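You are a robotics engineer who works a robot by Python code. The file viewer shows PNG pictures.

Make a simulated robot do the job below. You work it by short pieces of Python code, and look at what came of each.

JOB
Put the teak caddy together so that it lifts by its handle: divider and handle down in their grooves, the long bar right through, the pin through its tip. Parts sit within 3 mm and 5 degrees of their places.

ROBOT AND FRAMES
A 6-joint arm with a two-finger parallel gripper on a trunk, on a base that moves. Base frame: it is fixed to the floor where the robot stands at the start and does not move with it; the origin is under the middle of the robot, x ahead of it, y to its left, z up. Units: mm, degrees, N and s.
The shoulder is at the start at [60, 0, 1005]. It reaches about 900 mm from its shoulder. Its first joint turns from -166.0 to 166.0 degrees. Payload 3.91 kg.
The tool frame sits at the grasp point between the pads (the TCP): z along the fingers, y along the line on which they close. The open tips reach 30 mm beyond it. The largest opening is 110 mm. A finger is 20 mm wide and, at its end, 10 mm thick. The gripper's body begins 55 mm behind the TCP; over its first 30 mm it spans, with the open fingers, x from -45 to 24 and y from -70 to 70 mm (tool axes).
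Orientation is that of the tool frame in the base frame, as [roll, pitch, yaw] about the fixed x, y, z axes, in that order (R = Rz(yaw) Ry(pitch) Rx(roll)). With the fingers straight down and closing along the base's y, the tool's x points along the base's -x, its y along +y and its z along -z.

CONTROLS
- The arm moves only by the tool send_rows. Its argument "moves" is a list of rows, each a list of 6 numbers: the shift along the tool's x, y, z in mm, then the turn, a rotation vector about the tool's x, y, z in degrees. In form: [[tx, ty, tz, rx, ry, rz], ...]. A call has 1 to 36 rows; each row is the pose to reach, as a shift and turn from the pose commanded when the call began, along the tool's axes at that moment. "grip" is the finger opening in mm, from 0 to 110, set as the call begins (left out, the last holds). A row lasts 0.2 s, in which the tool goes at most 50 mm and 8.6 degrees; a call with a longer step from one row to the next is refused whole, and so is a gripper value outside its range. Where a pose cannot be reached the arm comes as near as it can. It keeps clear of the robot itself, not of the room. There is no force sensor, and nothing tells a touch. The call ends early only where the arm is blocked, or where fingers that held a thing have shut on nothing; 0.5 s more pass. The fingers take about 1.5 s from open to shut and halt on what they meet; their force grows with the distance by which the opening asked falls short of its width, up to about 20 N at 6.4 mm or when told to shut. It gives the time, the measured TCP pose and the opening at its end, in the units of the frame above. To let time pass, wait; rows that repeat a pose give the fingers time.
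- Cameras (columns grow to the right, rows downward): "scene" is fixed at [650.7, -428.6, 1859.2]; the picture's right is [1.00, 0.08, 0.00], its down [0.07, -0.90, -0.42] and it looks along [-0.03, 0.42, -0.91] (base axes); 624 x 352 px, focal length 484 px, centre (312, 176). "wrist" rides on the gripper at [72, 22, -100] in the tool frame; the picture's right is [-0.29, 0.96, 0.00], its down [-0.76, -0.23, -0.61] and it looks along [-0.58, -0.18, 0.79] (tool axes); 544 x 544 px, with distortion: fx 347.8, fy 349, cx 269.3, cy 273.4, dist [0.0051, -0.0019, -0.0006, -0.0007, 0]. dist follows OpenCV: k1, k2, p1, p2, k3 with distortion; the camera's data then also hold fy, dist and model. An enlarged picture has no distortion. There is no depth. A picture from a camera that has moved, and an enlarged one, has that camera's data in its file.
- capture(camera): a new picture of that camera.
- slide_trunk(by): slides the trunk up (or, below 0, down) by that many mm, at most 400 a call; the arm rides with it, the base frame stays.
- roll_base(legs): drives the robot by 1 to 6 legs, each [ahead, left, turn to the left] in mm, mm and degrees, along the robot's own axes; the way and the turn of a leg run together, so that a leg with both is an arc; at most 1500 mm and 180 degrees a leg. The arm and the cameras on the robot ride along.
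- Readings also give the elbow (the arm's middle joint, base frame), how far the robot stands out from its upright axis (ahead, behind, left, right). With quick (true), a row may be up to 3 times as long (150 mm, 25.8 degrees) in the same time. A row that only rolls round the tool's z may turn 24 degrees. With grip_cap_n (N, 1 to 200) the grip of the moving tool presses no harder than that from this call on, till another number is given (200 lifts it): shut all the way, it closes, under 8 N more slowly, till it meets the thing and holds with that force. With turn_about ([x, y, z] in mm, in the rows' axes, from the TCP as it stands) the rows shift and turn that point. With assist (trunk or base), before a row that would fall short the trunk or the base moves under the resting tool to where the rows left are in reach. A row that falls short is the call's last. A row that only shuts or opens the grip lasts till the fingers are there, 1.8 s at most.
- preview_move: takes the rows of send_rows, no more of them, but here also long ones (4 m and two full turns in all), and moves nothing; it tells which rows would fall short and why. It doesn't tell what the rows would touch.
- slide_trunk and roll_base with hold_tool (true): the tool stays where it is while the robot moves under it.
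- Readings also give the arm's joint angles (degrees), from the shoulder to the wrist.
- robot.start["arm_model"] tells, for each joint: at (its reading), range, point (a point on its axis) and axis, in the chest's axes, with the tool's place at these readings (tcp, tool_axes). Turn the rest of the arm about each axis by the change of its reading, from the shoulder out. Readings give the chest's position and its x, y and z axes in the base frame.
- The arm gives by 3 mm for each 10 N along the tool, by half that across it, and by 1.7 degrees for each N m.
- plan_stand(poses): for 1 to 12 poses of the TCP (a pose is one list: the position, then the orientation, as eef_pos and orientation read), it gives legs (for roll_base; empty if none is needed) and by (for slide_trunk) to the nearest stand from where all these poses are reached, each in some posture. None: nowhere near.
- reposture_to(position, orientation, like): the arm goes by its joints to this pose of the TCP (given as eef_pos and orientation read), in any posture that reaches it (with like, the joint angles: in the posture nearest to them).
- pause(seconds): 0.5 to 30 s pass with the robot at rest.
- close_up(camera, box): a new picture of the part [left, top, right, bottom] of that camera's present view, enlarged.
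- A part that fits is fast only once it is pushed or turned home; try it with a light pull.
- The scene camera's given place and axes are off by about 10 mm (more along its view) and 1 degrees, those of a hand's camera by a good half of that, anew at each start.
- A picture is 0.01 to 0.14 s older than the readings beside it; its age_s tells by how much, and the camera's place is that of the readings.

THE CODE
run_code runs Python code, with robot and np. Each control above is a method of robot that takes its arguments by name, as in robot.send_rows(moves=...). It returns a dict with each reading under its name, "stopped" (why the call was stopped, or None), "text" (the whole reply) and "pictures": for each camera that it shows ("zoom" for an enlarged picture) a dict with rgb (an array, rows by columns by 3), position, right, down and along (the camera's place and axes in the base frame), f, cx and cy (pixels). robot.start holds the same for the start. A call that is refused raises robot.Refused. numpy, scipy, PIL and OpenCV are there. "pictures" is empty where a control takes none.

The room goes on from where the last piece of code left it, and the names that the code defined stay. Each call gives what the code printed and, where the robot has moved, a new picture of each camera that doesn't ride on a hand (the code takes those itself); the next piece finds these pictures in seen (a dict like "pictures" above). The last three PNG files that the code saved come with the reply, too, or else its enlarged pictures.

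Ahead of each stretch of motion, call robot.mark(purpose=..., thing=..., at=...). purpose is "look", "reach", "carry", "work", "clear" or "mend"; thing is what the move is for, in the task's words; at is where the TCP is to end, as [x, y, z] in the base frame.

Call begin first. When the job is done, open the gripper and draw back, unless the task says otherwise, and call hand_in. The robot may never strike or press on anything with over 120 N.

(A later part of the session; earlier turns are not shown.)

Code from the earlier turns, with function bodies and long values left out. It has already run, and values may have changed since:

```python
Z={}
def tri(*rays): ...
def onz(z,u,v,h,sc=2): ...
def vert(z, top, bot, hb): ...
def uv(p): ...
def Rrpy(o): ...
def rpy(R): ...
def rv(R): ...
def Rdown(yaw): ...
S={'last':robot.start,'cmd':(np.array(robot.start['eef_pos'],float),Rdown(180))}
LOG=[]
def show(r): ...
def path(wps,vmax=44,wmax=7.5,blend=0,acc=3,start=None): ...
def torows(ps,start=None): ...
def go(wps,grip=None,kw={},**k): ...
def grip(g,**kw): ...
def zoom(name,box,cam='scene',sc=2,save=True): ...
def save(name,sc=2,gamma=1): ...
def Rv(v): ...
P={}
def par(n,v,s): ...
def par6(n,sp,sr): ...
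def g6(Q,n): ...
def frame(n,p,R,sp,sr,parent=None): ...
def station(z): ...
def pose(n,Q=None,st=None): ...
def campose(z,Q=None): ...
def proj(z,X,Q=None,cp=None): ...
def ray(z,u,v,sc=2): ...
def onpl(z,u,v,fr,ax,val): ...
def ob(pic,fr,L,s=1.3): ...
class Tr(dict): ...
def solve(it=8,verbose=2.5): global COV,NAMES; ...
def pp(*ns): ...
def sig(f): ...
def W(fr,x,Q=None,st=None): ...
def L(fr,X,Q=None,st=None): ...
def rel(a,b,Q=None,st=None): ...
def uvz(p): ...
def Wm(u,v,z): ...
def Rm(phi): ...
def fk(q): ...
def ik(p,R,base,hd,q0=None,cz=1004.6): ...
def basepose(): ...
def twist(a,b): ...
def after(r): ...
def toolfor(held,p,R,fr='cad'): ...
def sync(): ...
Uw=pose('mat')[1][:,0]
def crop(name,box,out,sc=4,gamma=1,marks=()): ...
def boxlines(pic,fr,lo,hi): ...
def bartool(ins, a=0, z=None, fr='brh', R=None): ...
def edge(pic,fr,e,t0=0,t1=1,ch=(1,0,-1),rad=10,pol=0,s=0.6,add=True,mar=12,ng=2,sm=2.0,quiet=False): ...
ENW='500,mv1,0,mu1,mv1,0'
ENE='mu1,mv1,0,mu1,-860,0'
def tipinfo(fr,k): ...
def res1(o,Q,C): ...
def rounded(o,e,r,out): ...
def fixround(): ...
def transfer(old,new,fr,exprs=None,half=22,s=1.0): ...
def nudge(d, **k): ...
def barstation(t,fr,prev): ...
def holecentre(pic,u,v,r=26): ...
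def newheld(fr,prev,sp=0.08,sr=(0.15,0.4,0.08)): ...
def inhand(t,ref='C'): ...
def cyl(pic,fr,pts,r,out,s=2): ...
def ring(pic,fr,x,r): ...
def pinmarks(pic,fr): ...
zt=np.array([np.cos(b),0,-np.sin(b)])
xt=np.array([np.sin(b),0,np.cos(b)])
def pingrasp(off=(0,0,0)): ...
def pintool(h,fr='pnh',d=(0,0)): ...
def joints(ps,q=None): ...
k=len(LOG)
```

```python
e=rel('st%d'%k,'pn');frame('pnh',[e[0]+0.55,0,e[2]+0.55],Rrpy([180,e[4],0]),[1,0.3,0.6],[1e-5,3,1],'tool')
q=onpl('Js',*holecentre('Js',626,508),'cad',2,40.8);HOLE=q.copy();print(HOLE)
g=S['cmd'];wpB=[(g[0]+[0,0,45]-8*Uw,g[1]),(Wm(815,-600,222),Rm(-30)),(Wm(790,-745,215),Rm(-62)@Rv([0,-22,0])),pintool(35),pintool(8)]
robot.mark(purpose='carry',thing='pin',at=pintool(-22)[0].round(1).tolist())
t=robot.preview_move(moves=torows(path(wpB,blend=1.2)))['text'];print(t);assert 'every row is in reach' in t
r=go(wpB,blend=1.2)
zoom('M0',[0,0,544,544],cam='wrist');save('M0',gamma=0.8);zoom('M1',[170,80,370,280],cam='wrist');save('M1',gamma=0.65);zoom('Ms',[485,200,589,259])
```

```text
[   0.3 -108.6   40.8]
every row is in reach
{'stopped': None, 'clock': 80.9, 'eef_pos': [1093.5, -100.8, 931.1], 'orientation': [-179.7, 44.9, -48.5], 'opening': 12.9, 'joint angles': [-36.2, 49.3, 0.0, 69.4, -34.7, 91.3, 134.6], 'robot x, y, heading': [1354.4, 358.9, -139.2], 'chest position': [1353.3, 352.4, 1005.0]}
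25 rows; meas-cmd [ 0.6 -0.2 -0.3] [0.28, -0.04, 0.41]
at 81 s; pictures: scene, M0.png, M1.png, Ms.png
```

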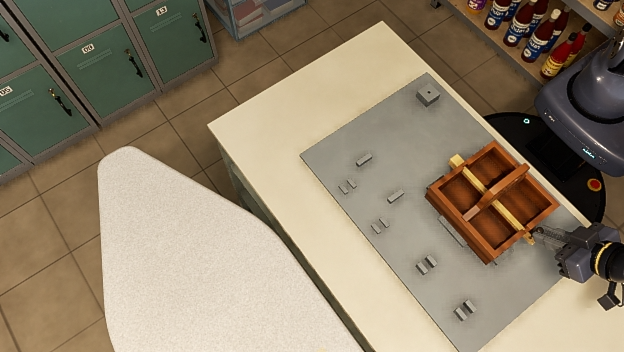

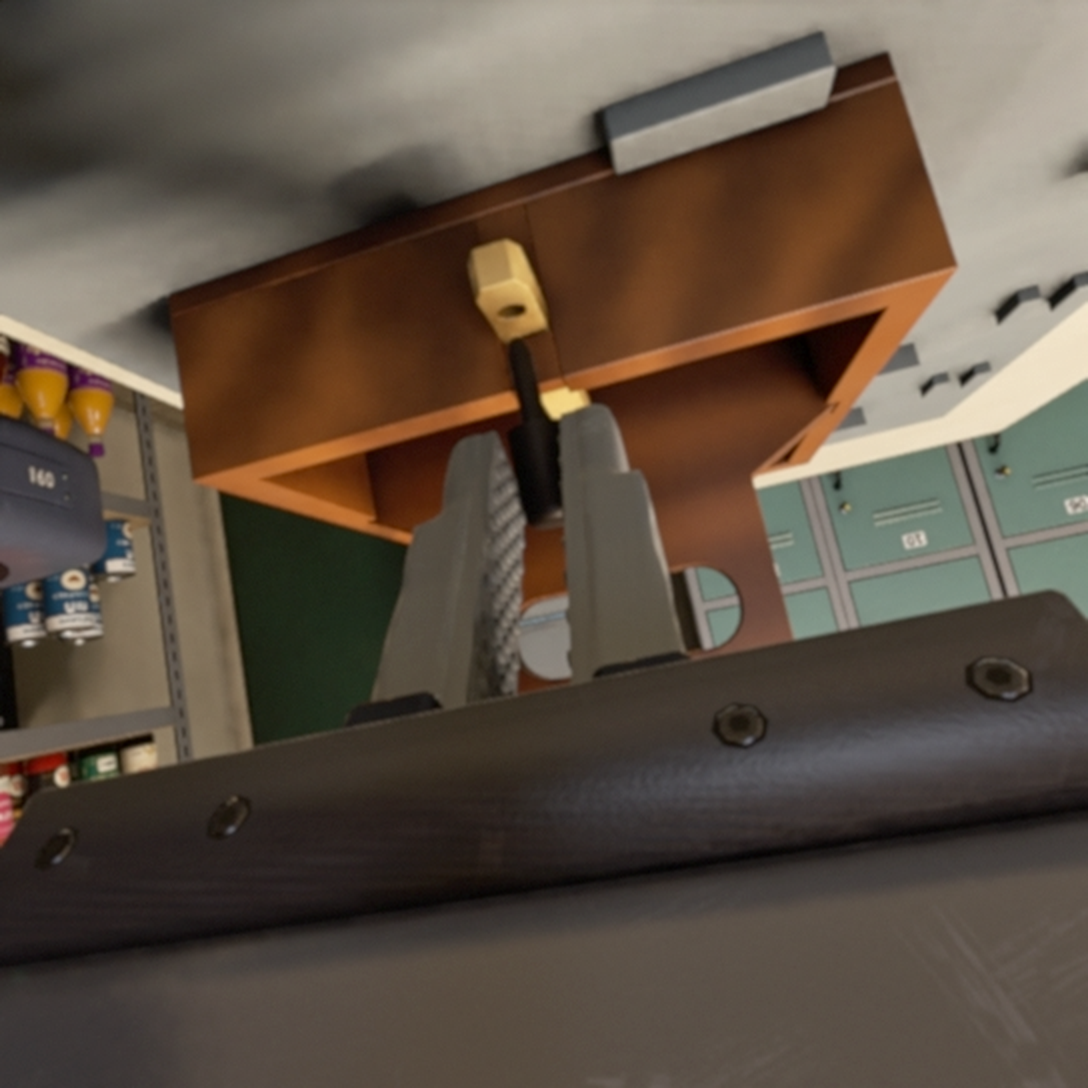

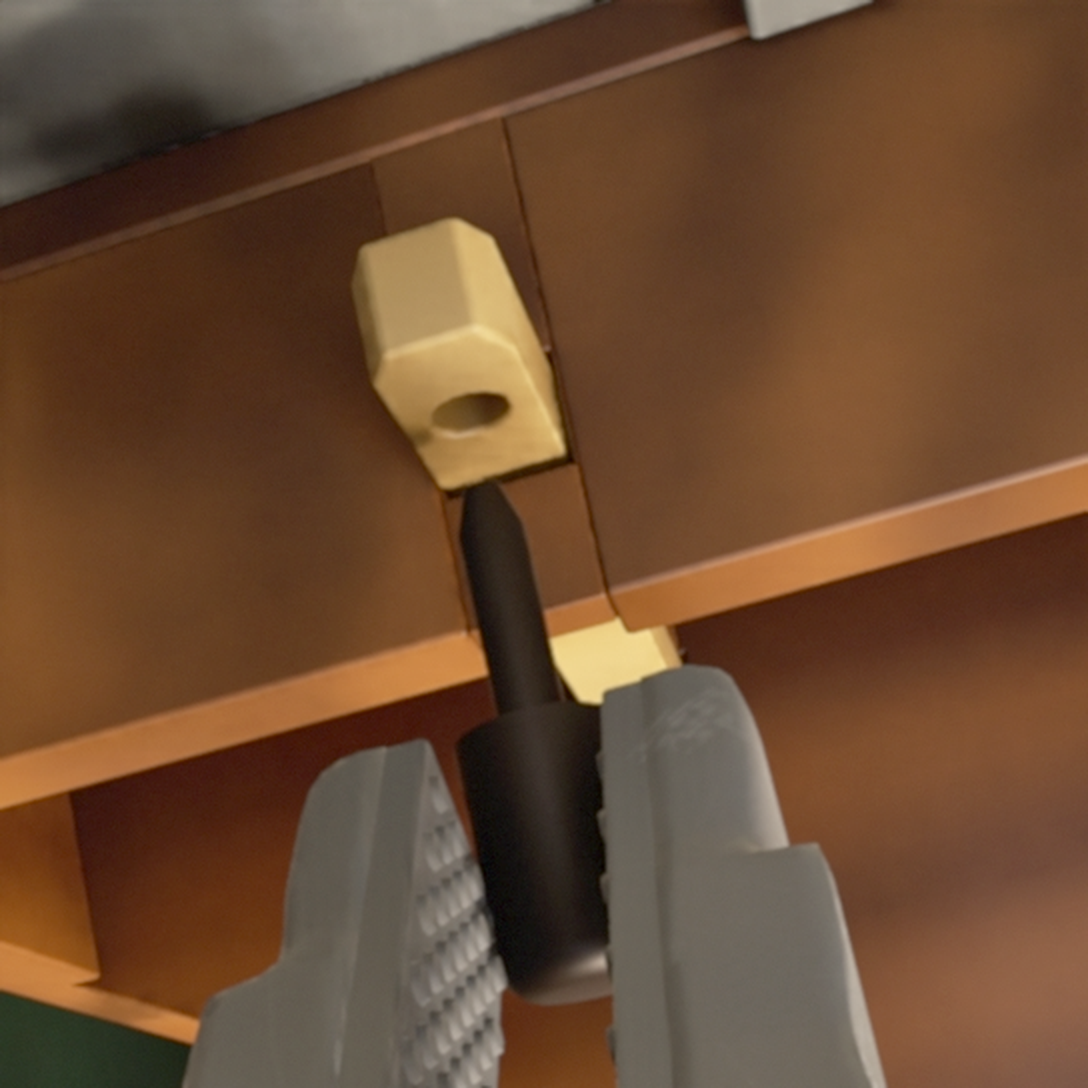

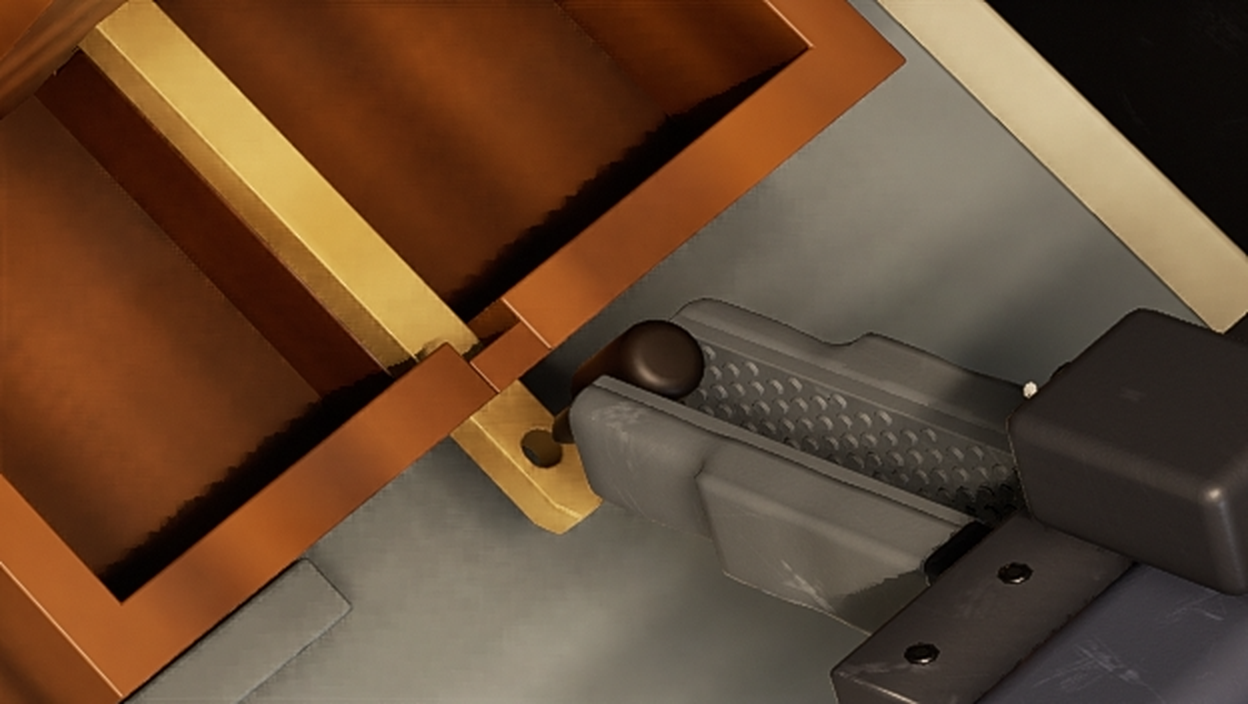

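```python
k=len(LOG)
for n,v in zip(('Hx','Hy','Hz'),HOLE):par(n,v,2)
ob('M0','cad',[(958,265,'-La,-Lb,H'),(192,482,'La,-Lb,H'),(887,51,'-La,-Lb,0'),(168,296,'La,-Lb,0'),(885,310,'-Ia,-Ib,H')])
ob('M1','cad',[(608,591,'-g1,-Lb,H'),(470,630,'g1,-Lb,H'),(503,117,'-g1,-Lb,F',4),(371,160,'g1,-Lb,F',4),(575,462,'-g1,-Lb,h1'),(551,350,'-g1,-Lb,h0'),(471,412,'Hx,Hy,Hz'),(473,326,'Hx-bt,Hy-bl+bp,Hz'),(384,354,'Hx+bt,Hy-bl+bp,Hz')],2)
ob('Js','cad',[(*holecentre('Js',626,508),'Hx,Hy,Hz')],0.6)
cyl('M1','pnh',[(456,752),(506,972)],'pR',[0,1,0]);cyl('M1','pnh',[(460,545),(497,710)],'pr',[0,1,0]);cyl('M1','pnh',[(525,535),(562,697)],'pr',[0,-1,0])
cyl('Ms','pnh',[(590,358),(632,327)],'pR',[0,0,-1],1.3)
solve(verbose=3);pp('pnh');pp('Hx','Hy','Hz')
def pininfo(fr,k):
    print('tip-hole',sig(lambda Q:L('cad',W(fr,[21.2,0,0],Q,k),Q)-[Q['Hx'],Q['Hy'],Q['Hz']]),'neck-hole',sig(lambda Q:L('cad',W(fr,[-1,0,0],Q,k),Q)-[Q['Hx'],Q['Hy'],Q['Hz']]))
pininfo('pnh',k)
def pinmarks(pic,fr):return [ring(pic,fr,-1,P['pR']),ring(pic,fr,-23.8,P['pR']-2.5),ring(pic,fr,-21.3,P['pR']),ring(pic,fr,21.2,1.5),ring(pic,fr,17.2,P['pr'])]
crop('Ms',[500,290,740,490],'x1',4.5,gamma=0.5,marks=pinmarks('Ms','pnh'));crop('M1',[380,380,680,1020],'x2',1.7,gamma=0.6,marks=pinmarks('M1','pnh'));crop('Ms',[500,290,740,490],'x3',4.5,gamma=0.5)
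```

```text
rms 0.93 n 750
  out c1 cad [631. 428.] -Ia,g2,H [ 2.7 -3. ]
  out M0 cad [885. 310.] -Ia,-Ib,H [ 2.4 -4.6]
pnh_p0 0.01(1.00); pnh_r0 0.00(0.00); pnh_p1 -0.02(0.10); pnh_r1 -0.04(0.88); pnh_p2 -0.62(0.32); pnh_r2 0.93(0.34)
Hx 0.33(0.10); Hy -108.54(0.11); Hz 40.77(0.19)
tip-hole ([0.49, -0.03, 7.2], [0.17, 0.53, 1.03]) neck-hole ([0.09, -0.08, 29.4], [0.12, 0.24, 1.03])
at 81 s; pictures: x1.png, x2.png, x3.png
```

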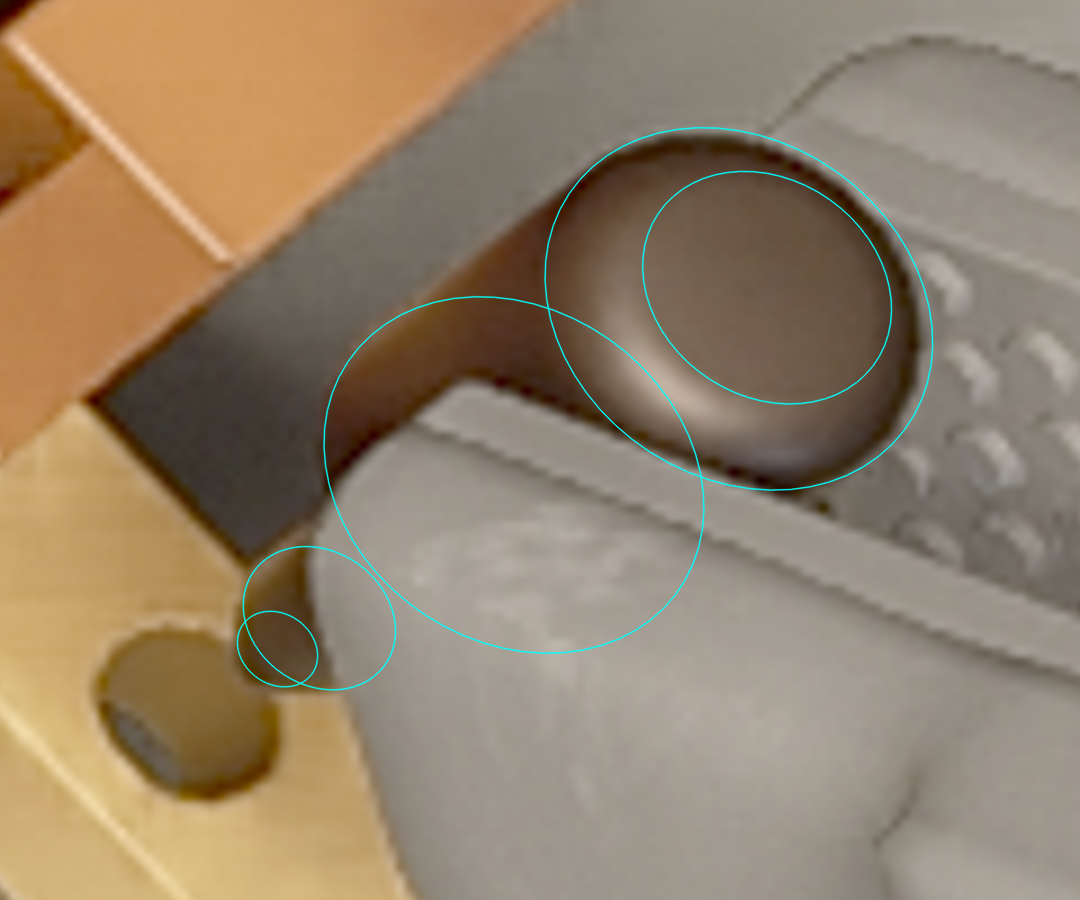

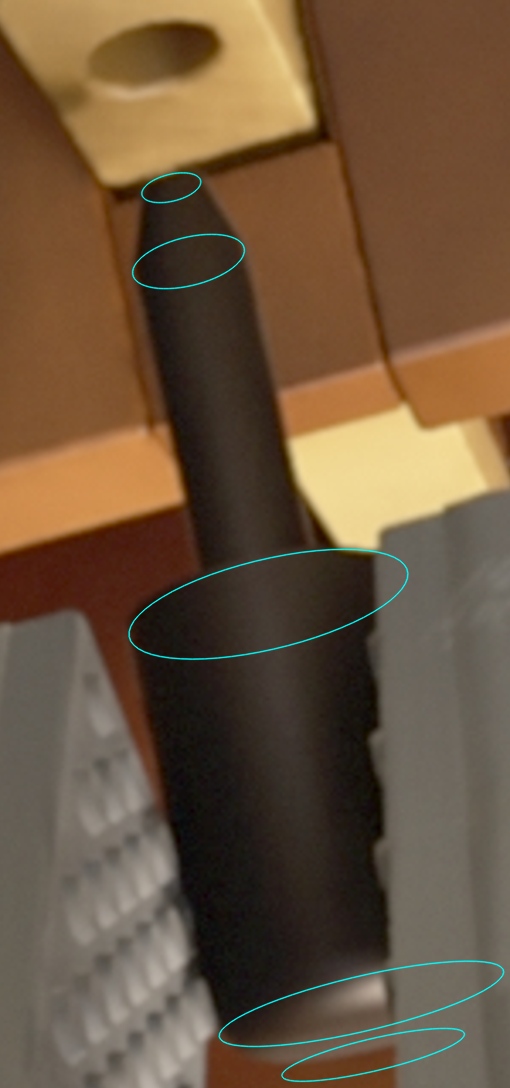

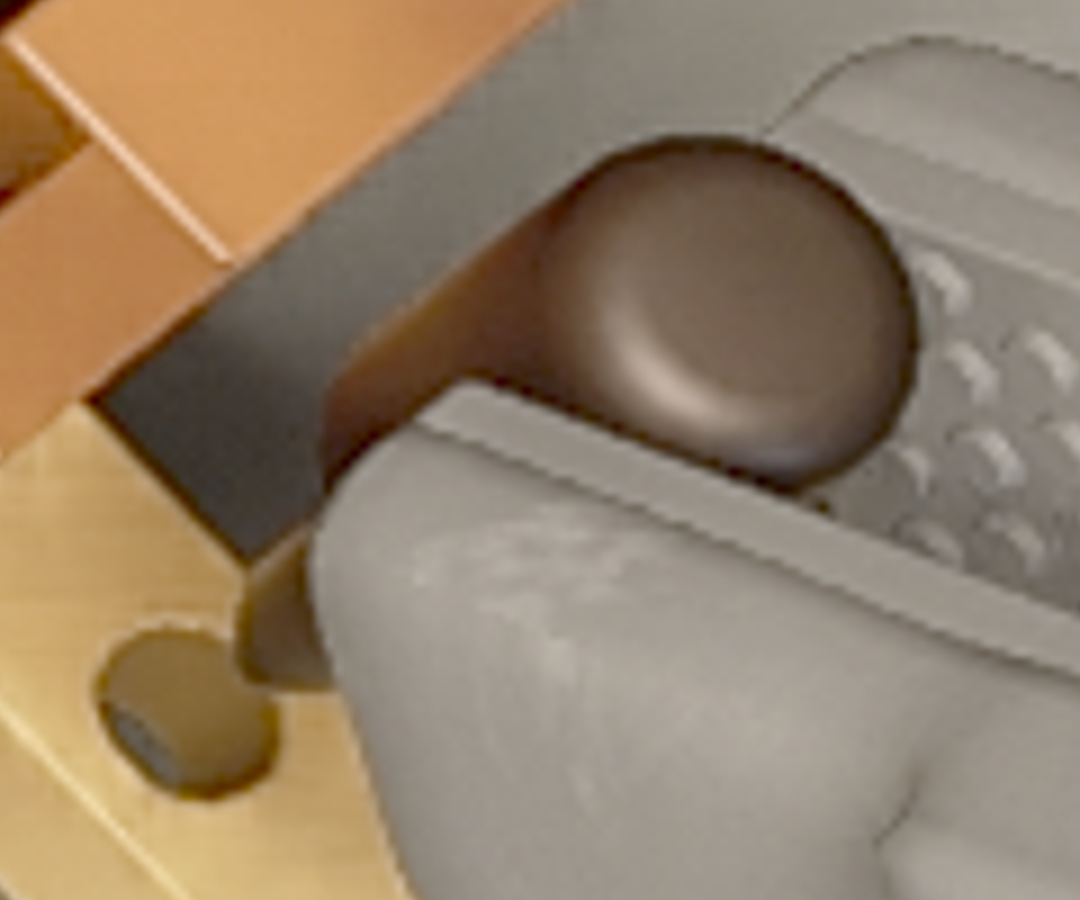

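```python
r=nudge([[-0.3,0,-5],[-0.3,0,-14]],vmax=4,acc=2)
zoom('N1',[170,80,370,280],cam='wrist');save('N1',gamma=0.65);zoom('Ns',[485,200,589,259])
```

```text
{'stopped': None, 'clock': 82.4, 'eef_pos': [1093.5, -100.5, 916.6], 'orientation': [-179.7, 44.8, -48.6], 'opening': 12.9, 'joint angles': [-36.2, 50.6, 0.0, 69.7, -34.7, 89.9, 135.5], 'robot x, y, heading': [1354.4, 358.9, -139.2], 'chest position': [1353.2, 352.4, 1005.0]}
6 rows; meas-cmd [ 0.8  0.3 -0.8] [0.2, -0.1, 0.31]
at 82 s; pictures: scene, N1.png, Ns.png
```

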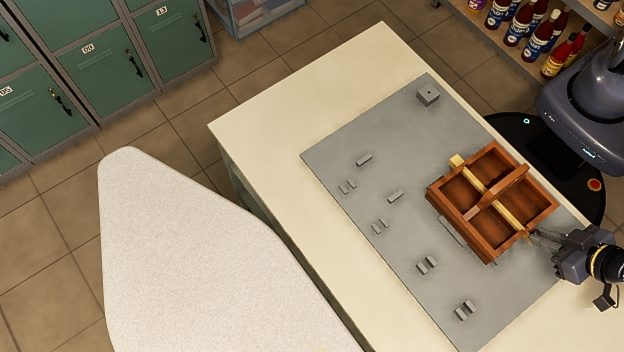

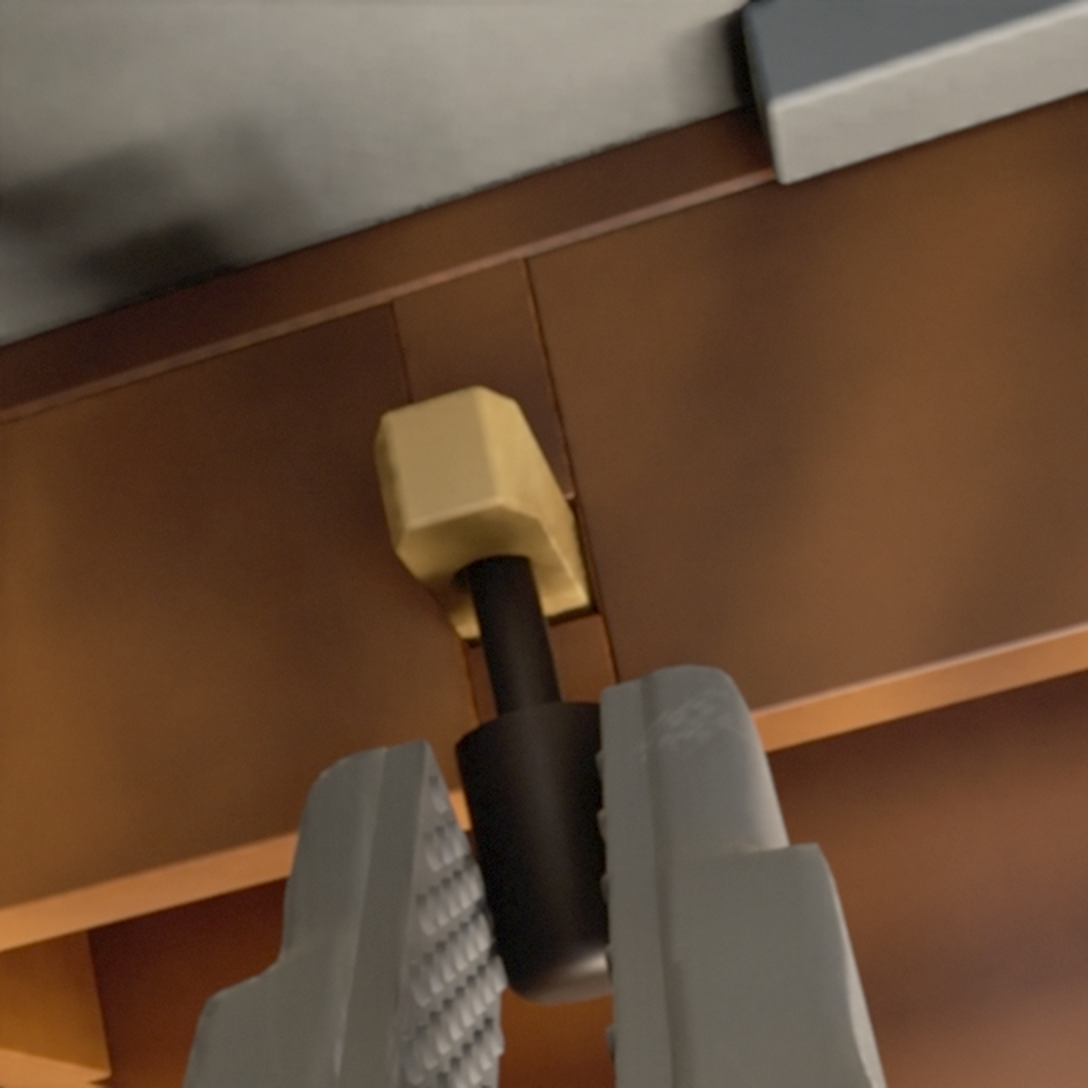

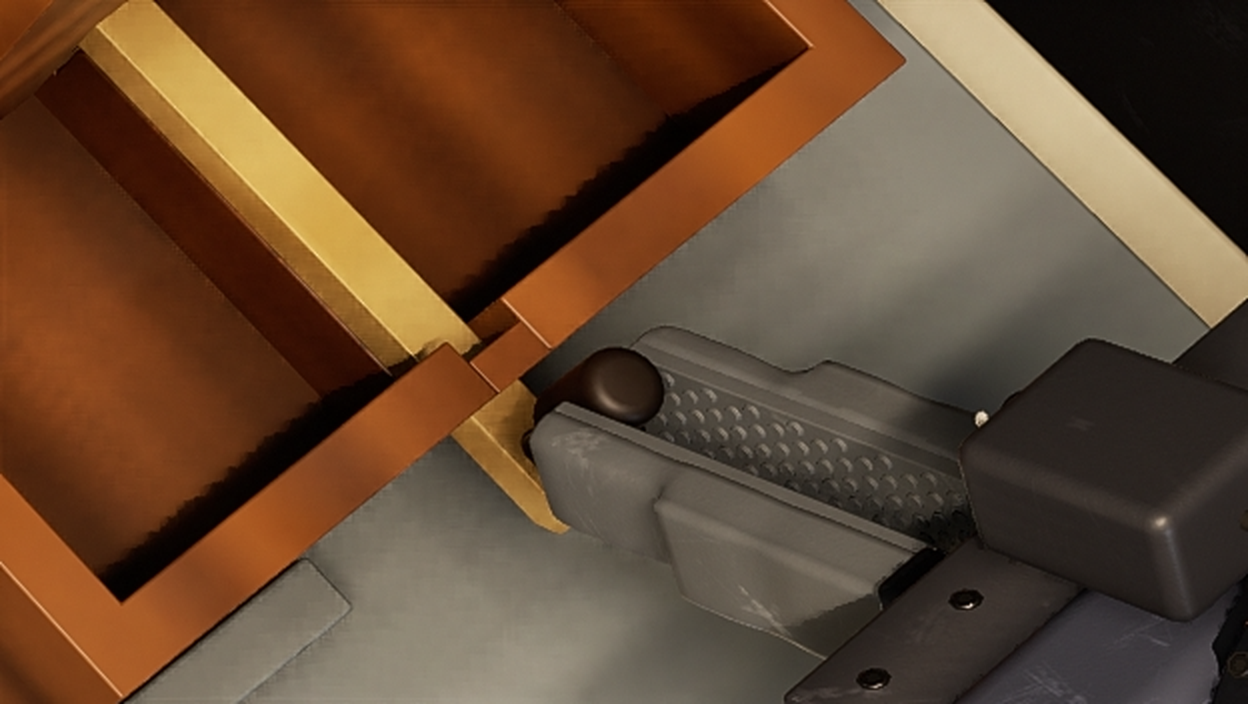

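```python
robot.mark(purpose='work',thing='pin',at=(S['cmd'][0]+[0,0,-16]).round(1).tolist())
r=nudge([[0.2,0,-16.0]],vmax=4,acc=2)
zoom('O1',[170,80,370,280],cam='wrist');save('O1',gamma=0.6);zoom('Os',[485,200,589,259]);zoom('O0',[0,0,544,544],cam='wrist');save('O0',gamma=0.8)
```

```text
{'stopped': None, 'clock': 83.9, 'eef_pos': [1093.9, -99.5, 903.0], 'orientation': [-179.8, 45.0, -48.7], 'opening': 12.9, 'joint angles': [-36.3, 52.0, 0.0, 70.1, -34.8, 88.6, 136.7], 'robot x, y, heading': [1354.4, 358.9, -139.2], 'chest position': [1353.4, 352.6, 1005.1]}
7 rows; meas-cmd [1.1 1.2 1.6] [0.31, 0.08, 0.28]
at 84 s; pictures: scene, O1.png, Os.png, O0.png
```

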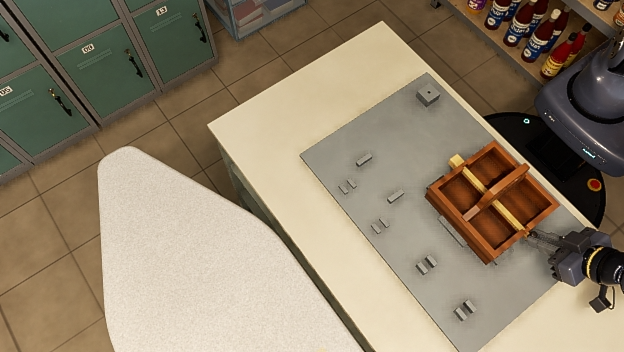

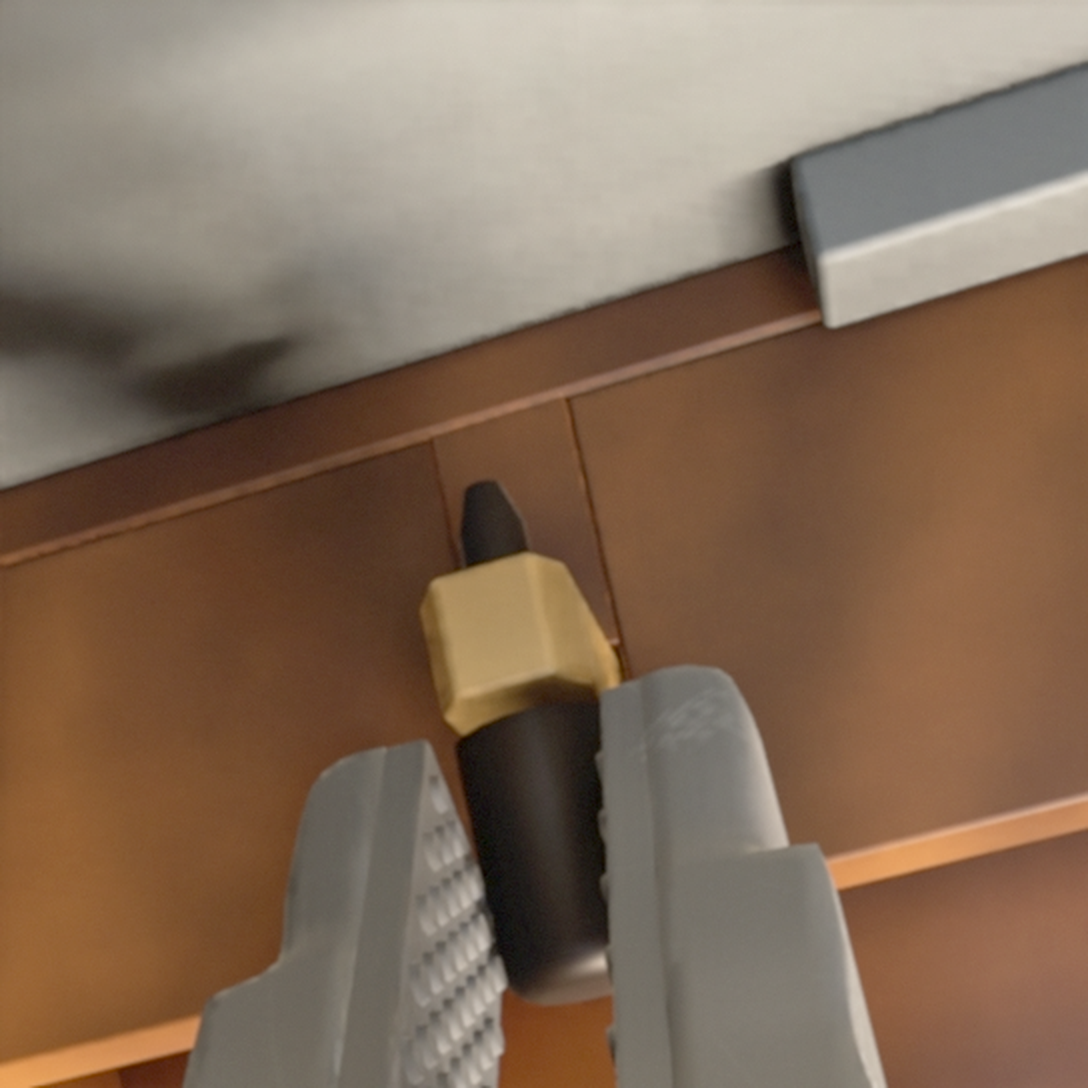

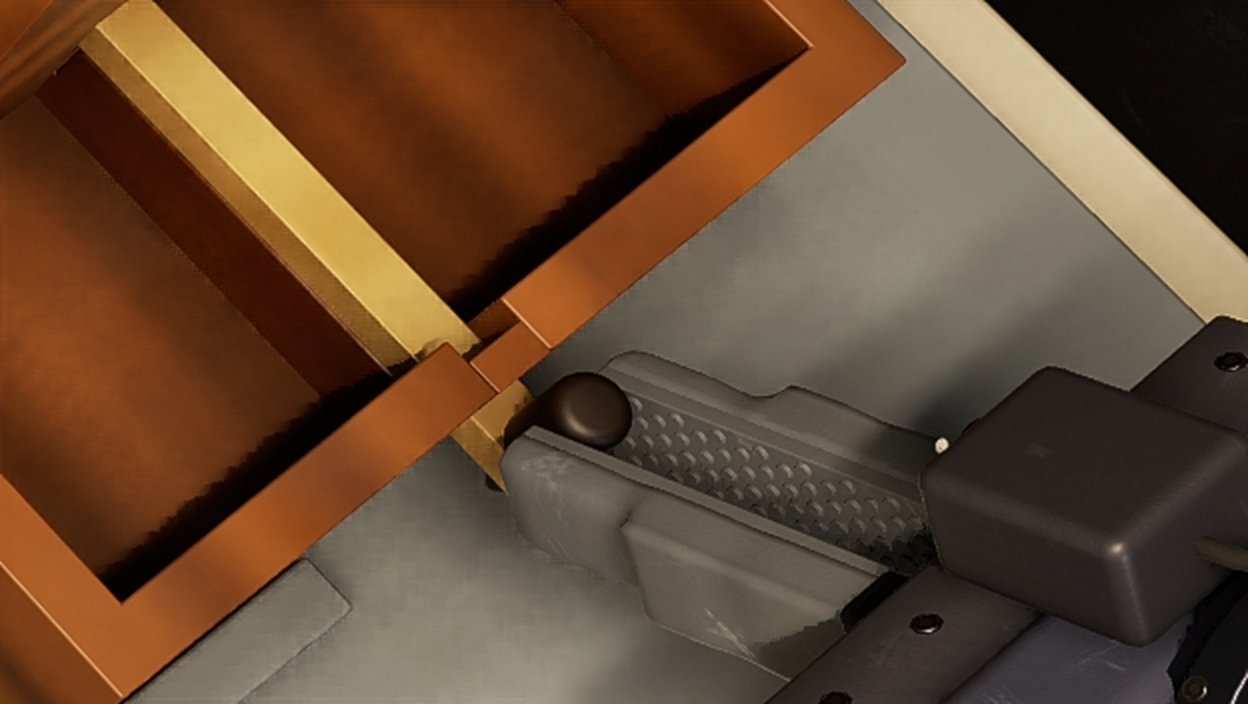

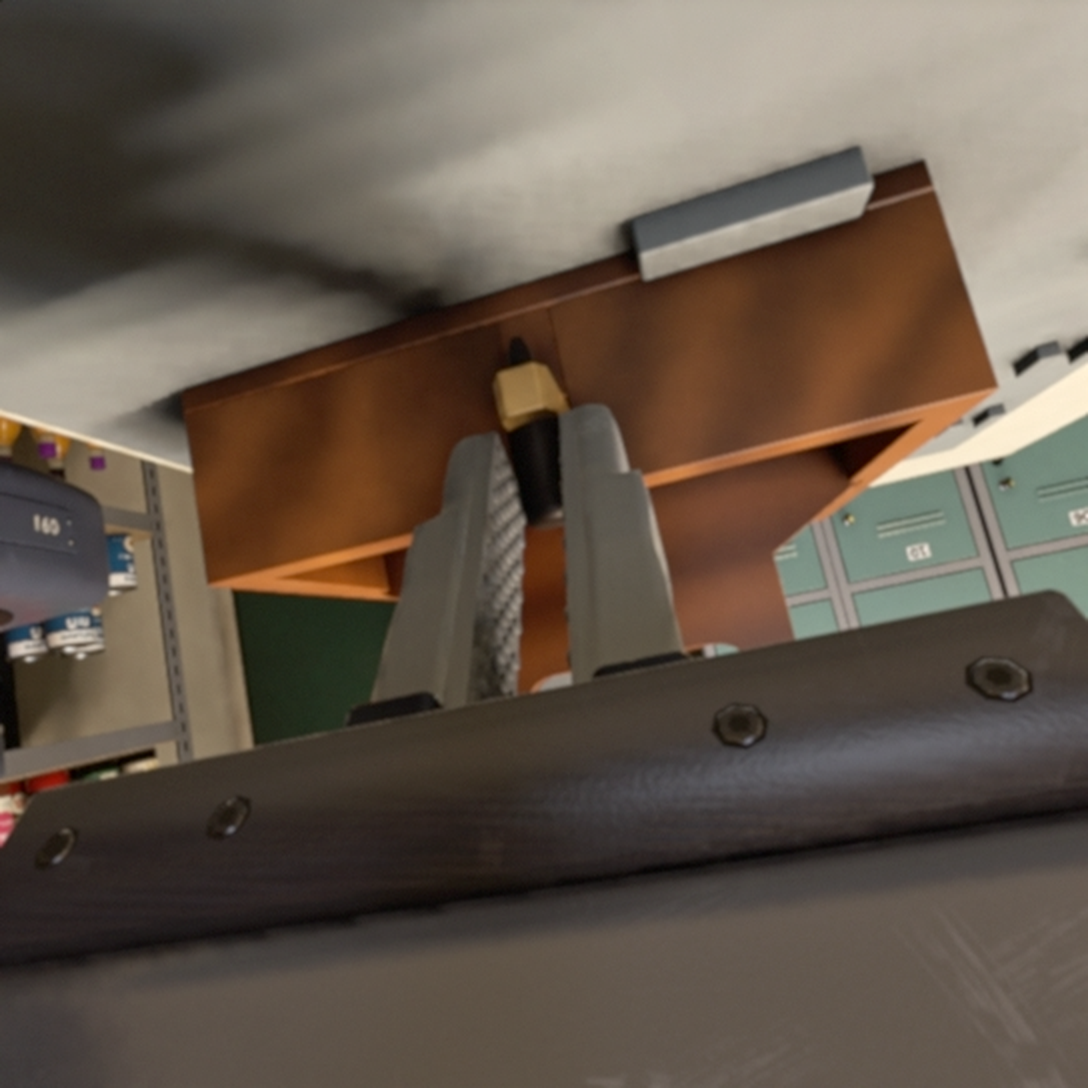

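```python
k=len(LOG)
ob('O0','cad',[(998,387,'-La,-Lb,H'),(208,584,'La,-Lb,H'),(923,159,'-La,-Lb,0'),(181,391,'La,-Lb,0')])
ob('O1','cad',[(567,398,'-g1,-Lb,F',4),(432,437,'g1,-Lb,F',4),(620,640,'-g1,-Lb,h0'),(553,673,'Hx-bt,Hy-bl+bp,Hz'),(459,699,'Hx+bt,Hy-bl+bp,Hz')],2)
solve(verbose=4);pininfo('pnh',k)
crop('O1',[380,450,700,800],'x1',3,gamma=0.55,marks=[ring('O1','pnh',-1,P['pR'])])
```

```text
rms 0.94 n 759
  out M0 cad [885. 310.] -Ia,-Ib,H [ 2.3 -4.7]
tip-hole ([0.76, 0.13, -21.74], [0.17, 0.58, 1.02]) neck-hole ([0.37, -0.02, 0.46], [0.13, 0.36, 1.02])
at 84 s; pictures: x1.png
```

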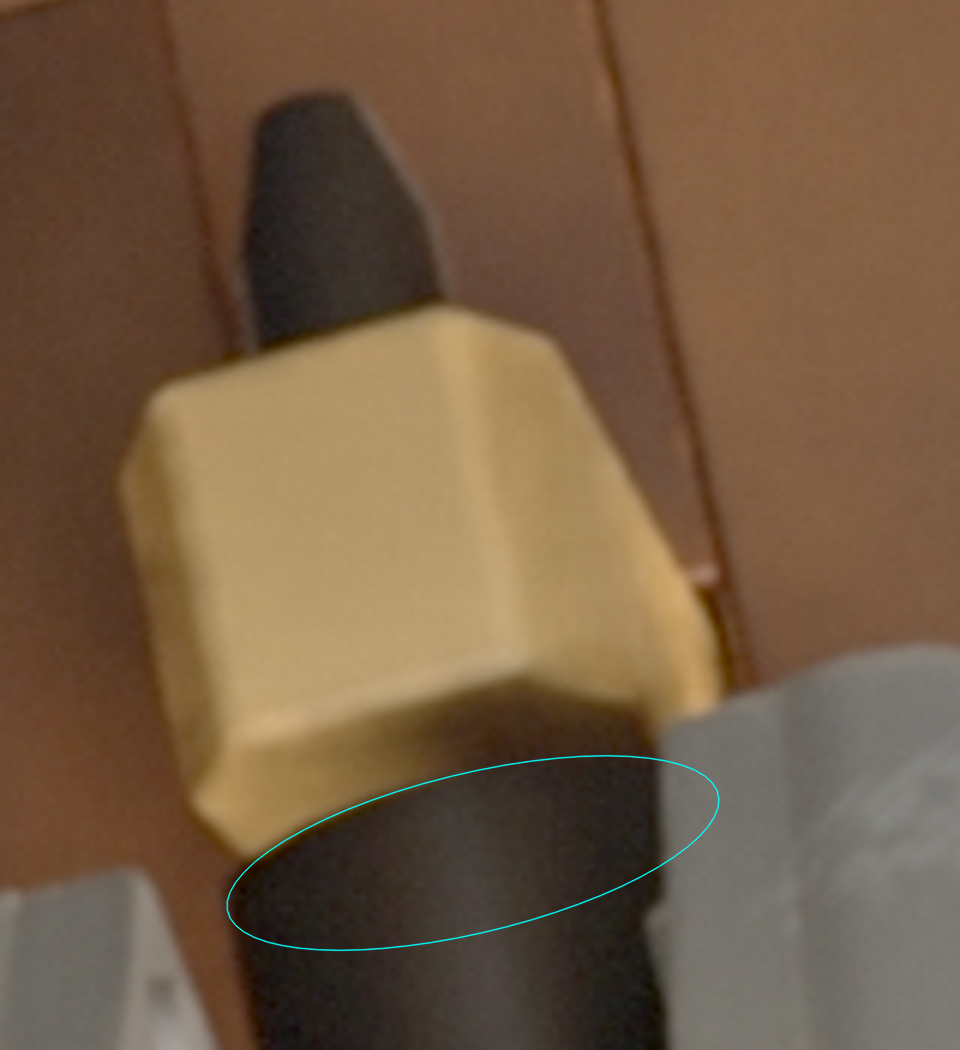

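```python
p0,R0=S['cmd'];pe=p0-75*R0[:,2]+[0,0,45]
robot.mark(purpose='clear',thing='pin',at=pe.round(1).tolist())
r=grip(50)
wp=[(p0-35*R0[:,2],R0),(pe,R0)];print(robot.preview_move(moves=torows(path(wp,blend=1,vmax=30)))['text'])
r=go(wp,blend=1,vmax=30)
zoom('Q0',[0,0,544,544],cam='wrist',save=False);station(Z['Q0']);c=proj(Z['Q0'],W('cad',HOLE))/2;t=max(0,c[1]-60)
zoom('Q1',[c[0]-75,t,c[0]+75,t+150],cam='wrist');save('Q1',gamma=0.7);zoom('Qs',[385,135,610,275]);zoom('Qs2',[485,200,589,259])
```

```text
{'stopped': None, 'clock': 84.9, 'eef_pos': [1092.0, -101.4, 900.9], 'orientation': [-179.7, 45.2, -48.6], 'opening': 49.6, 'joint angles': [-36.3, 52.3, 0.0, 70.0, -34.9, 88.6, 136.8], 'robot x, y, heading': [1354.4, 358.9, -139.2], 'chest position': [1353.3, 352.4, 1005.0]}
every row is in reach
{'stopped': None, 'clock': 86.6, 'eef_pos': [1126.4, -141.3, 999.6], 'orientation': [-179.7, 45.1, -48.6], 'opening': 49.6, 'joint angles': [-40.6, 49.0, 0.0, 56.8, -33.8, 104.4, 130.7], 'robot x, y, heading': [1354.4, 358.9, -139.2], 'chest position': [1353.3, 352.4, 1005.0]}
7 rows; meas-cmd [-1.  -0.7 -0.1] [0.43, 0.09, 0.31]
at 87 s; pictures: scene, Q1.png, Qs.png, Qs2.png
```

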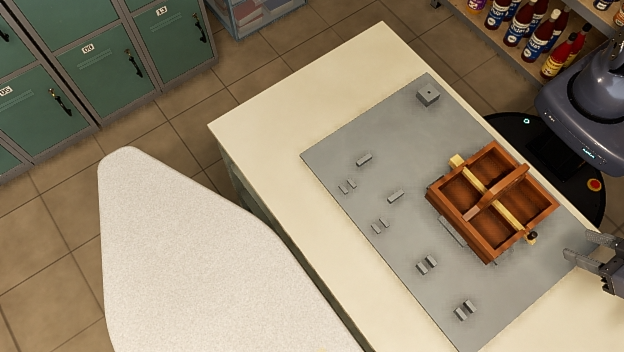

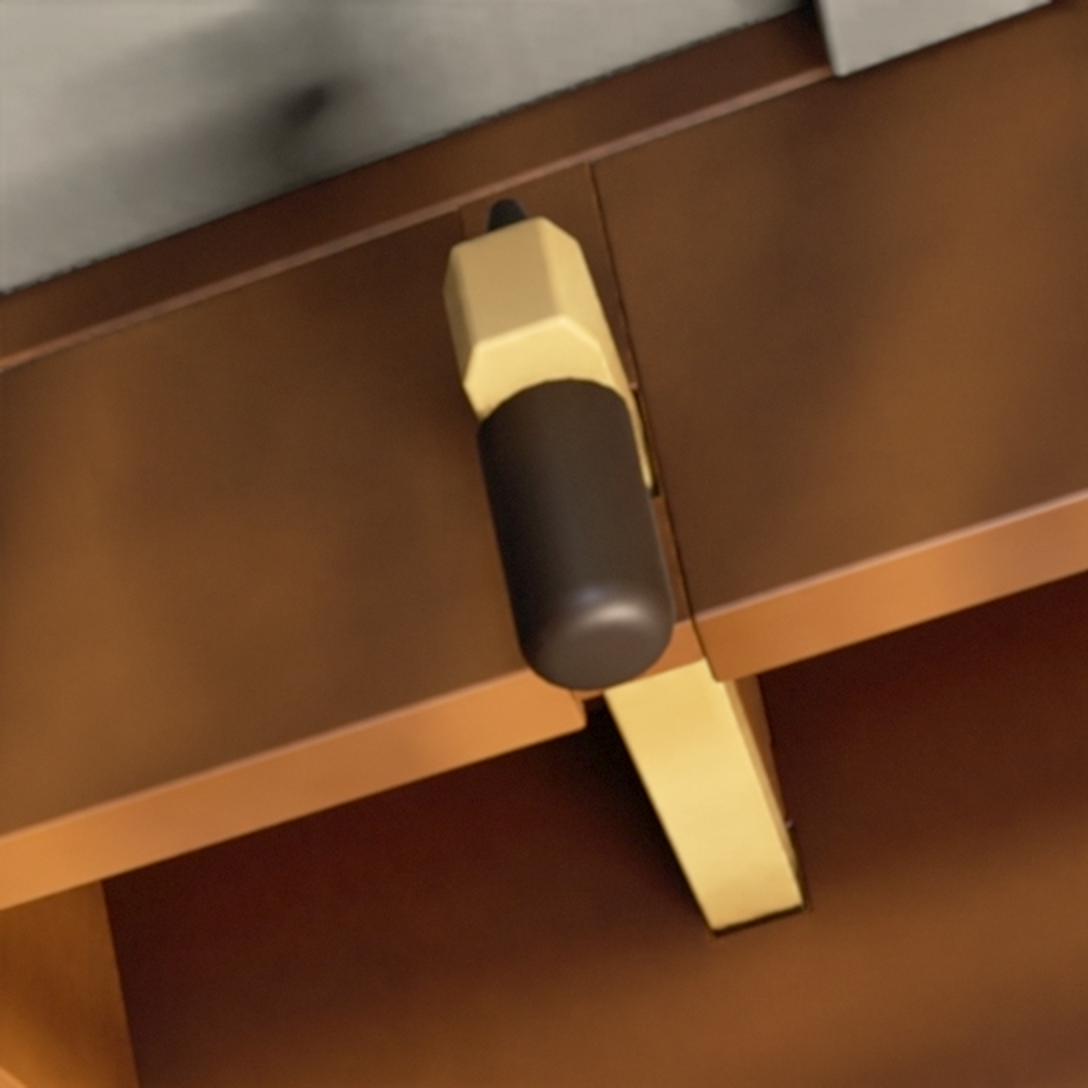

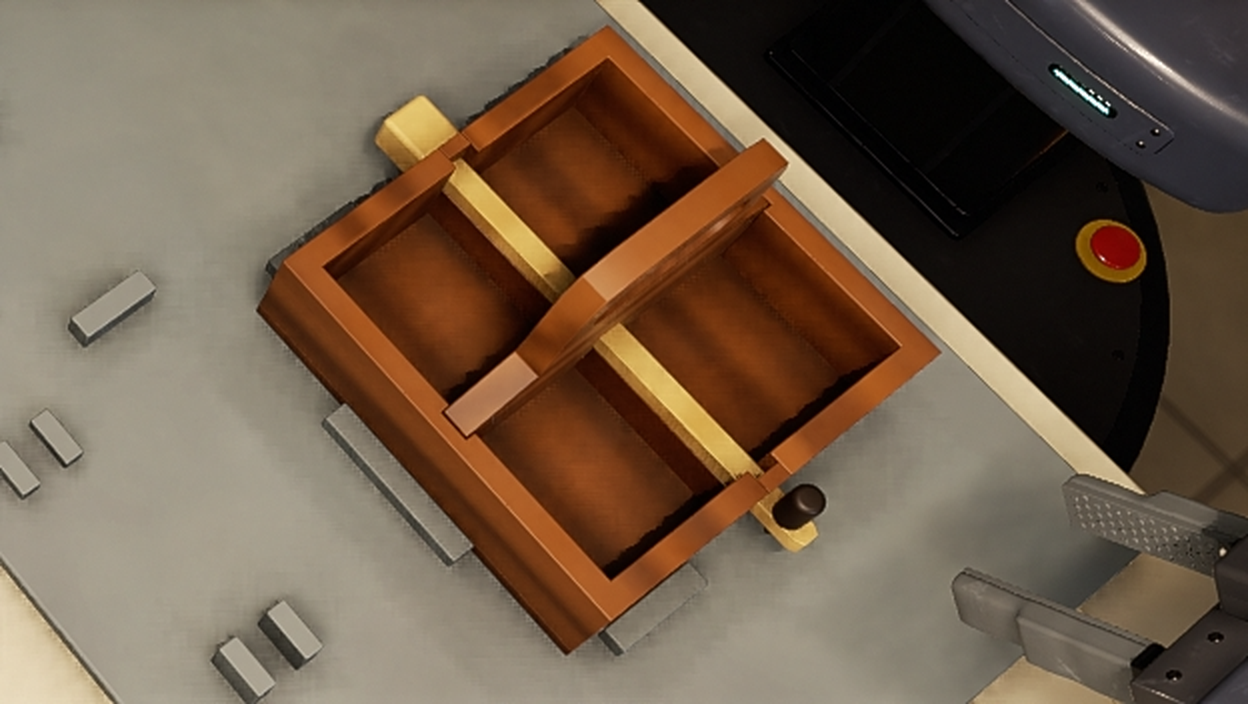

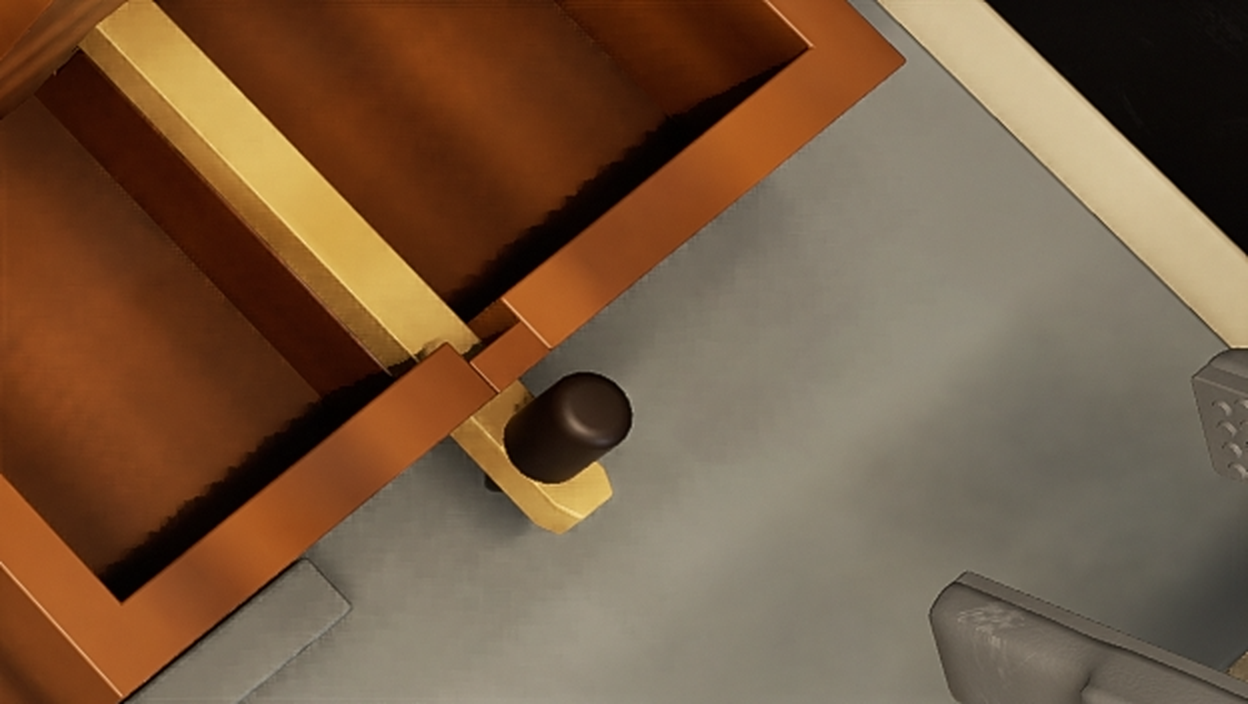

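Request:
hand_in()

```text
Handed in.
```

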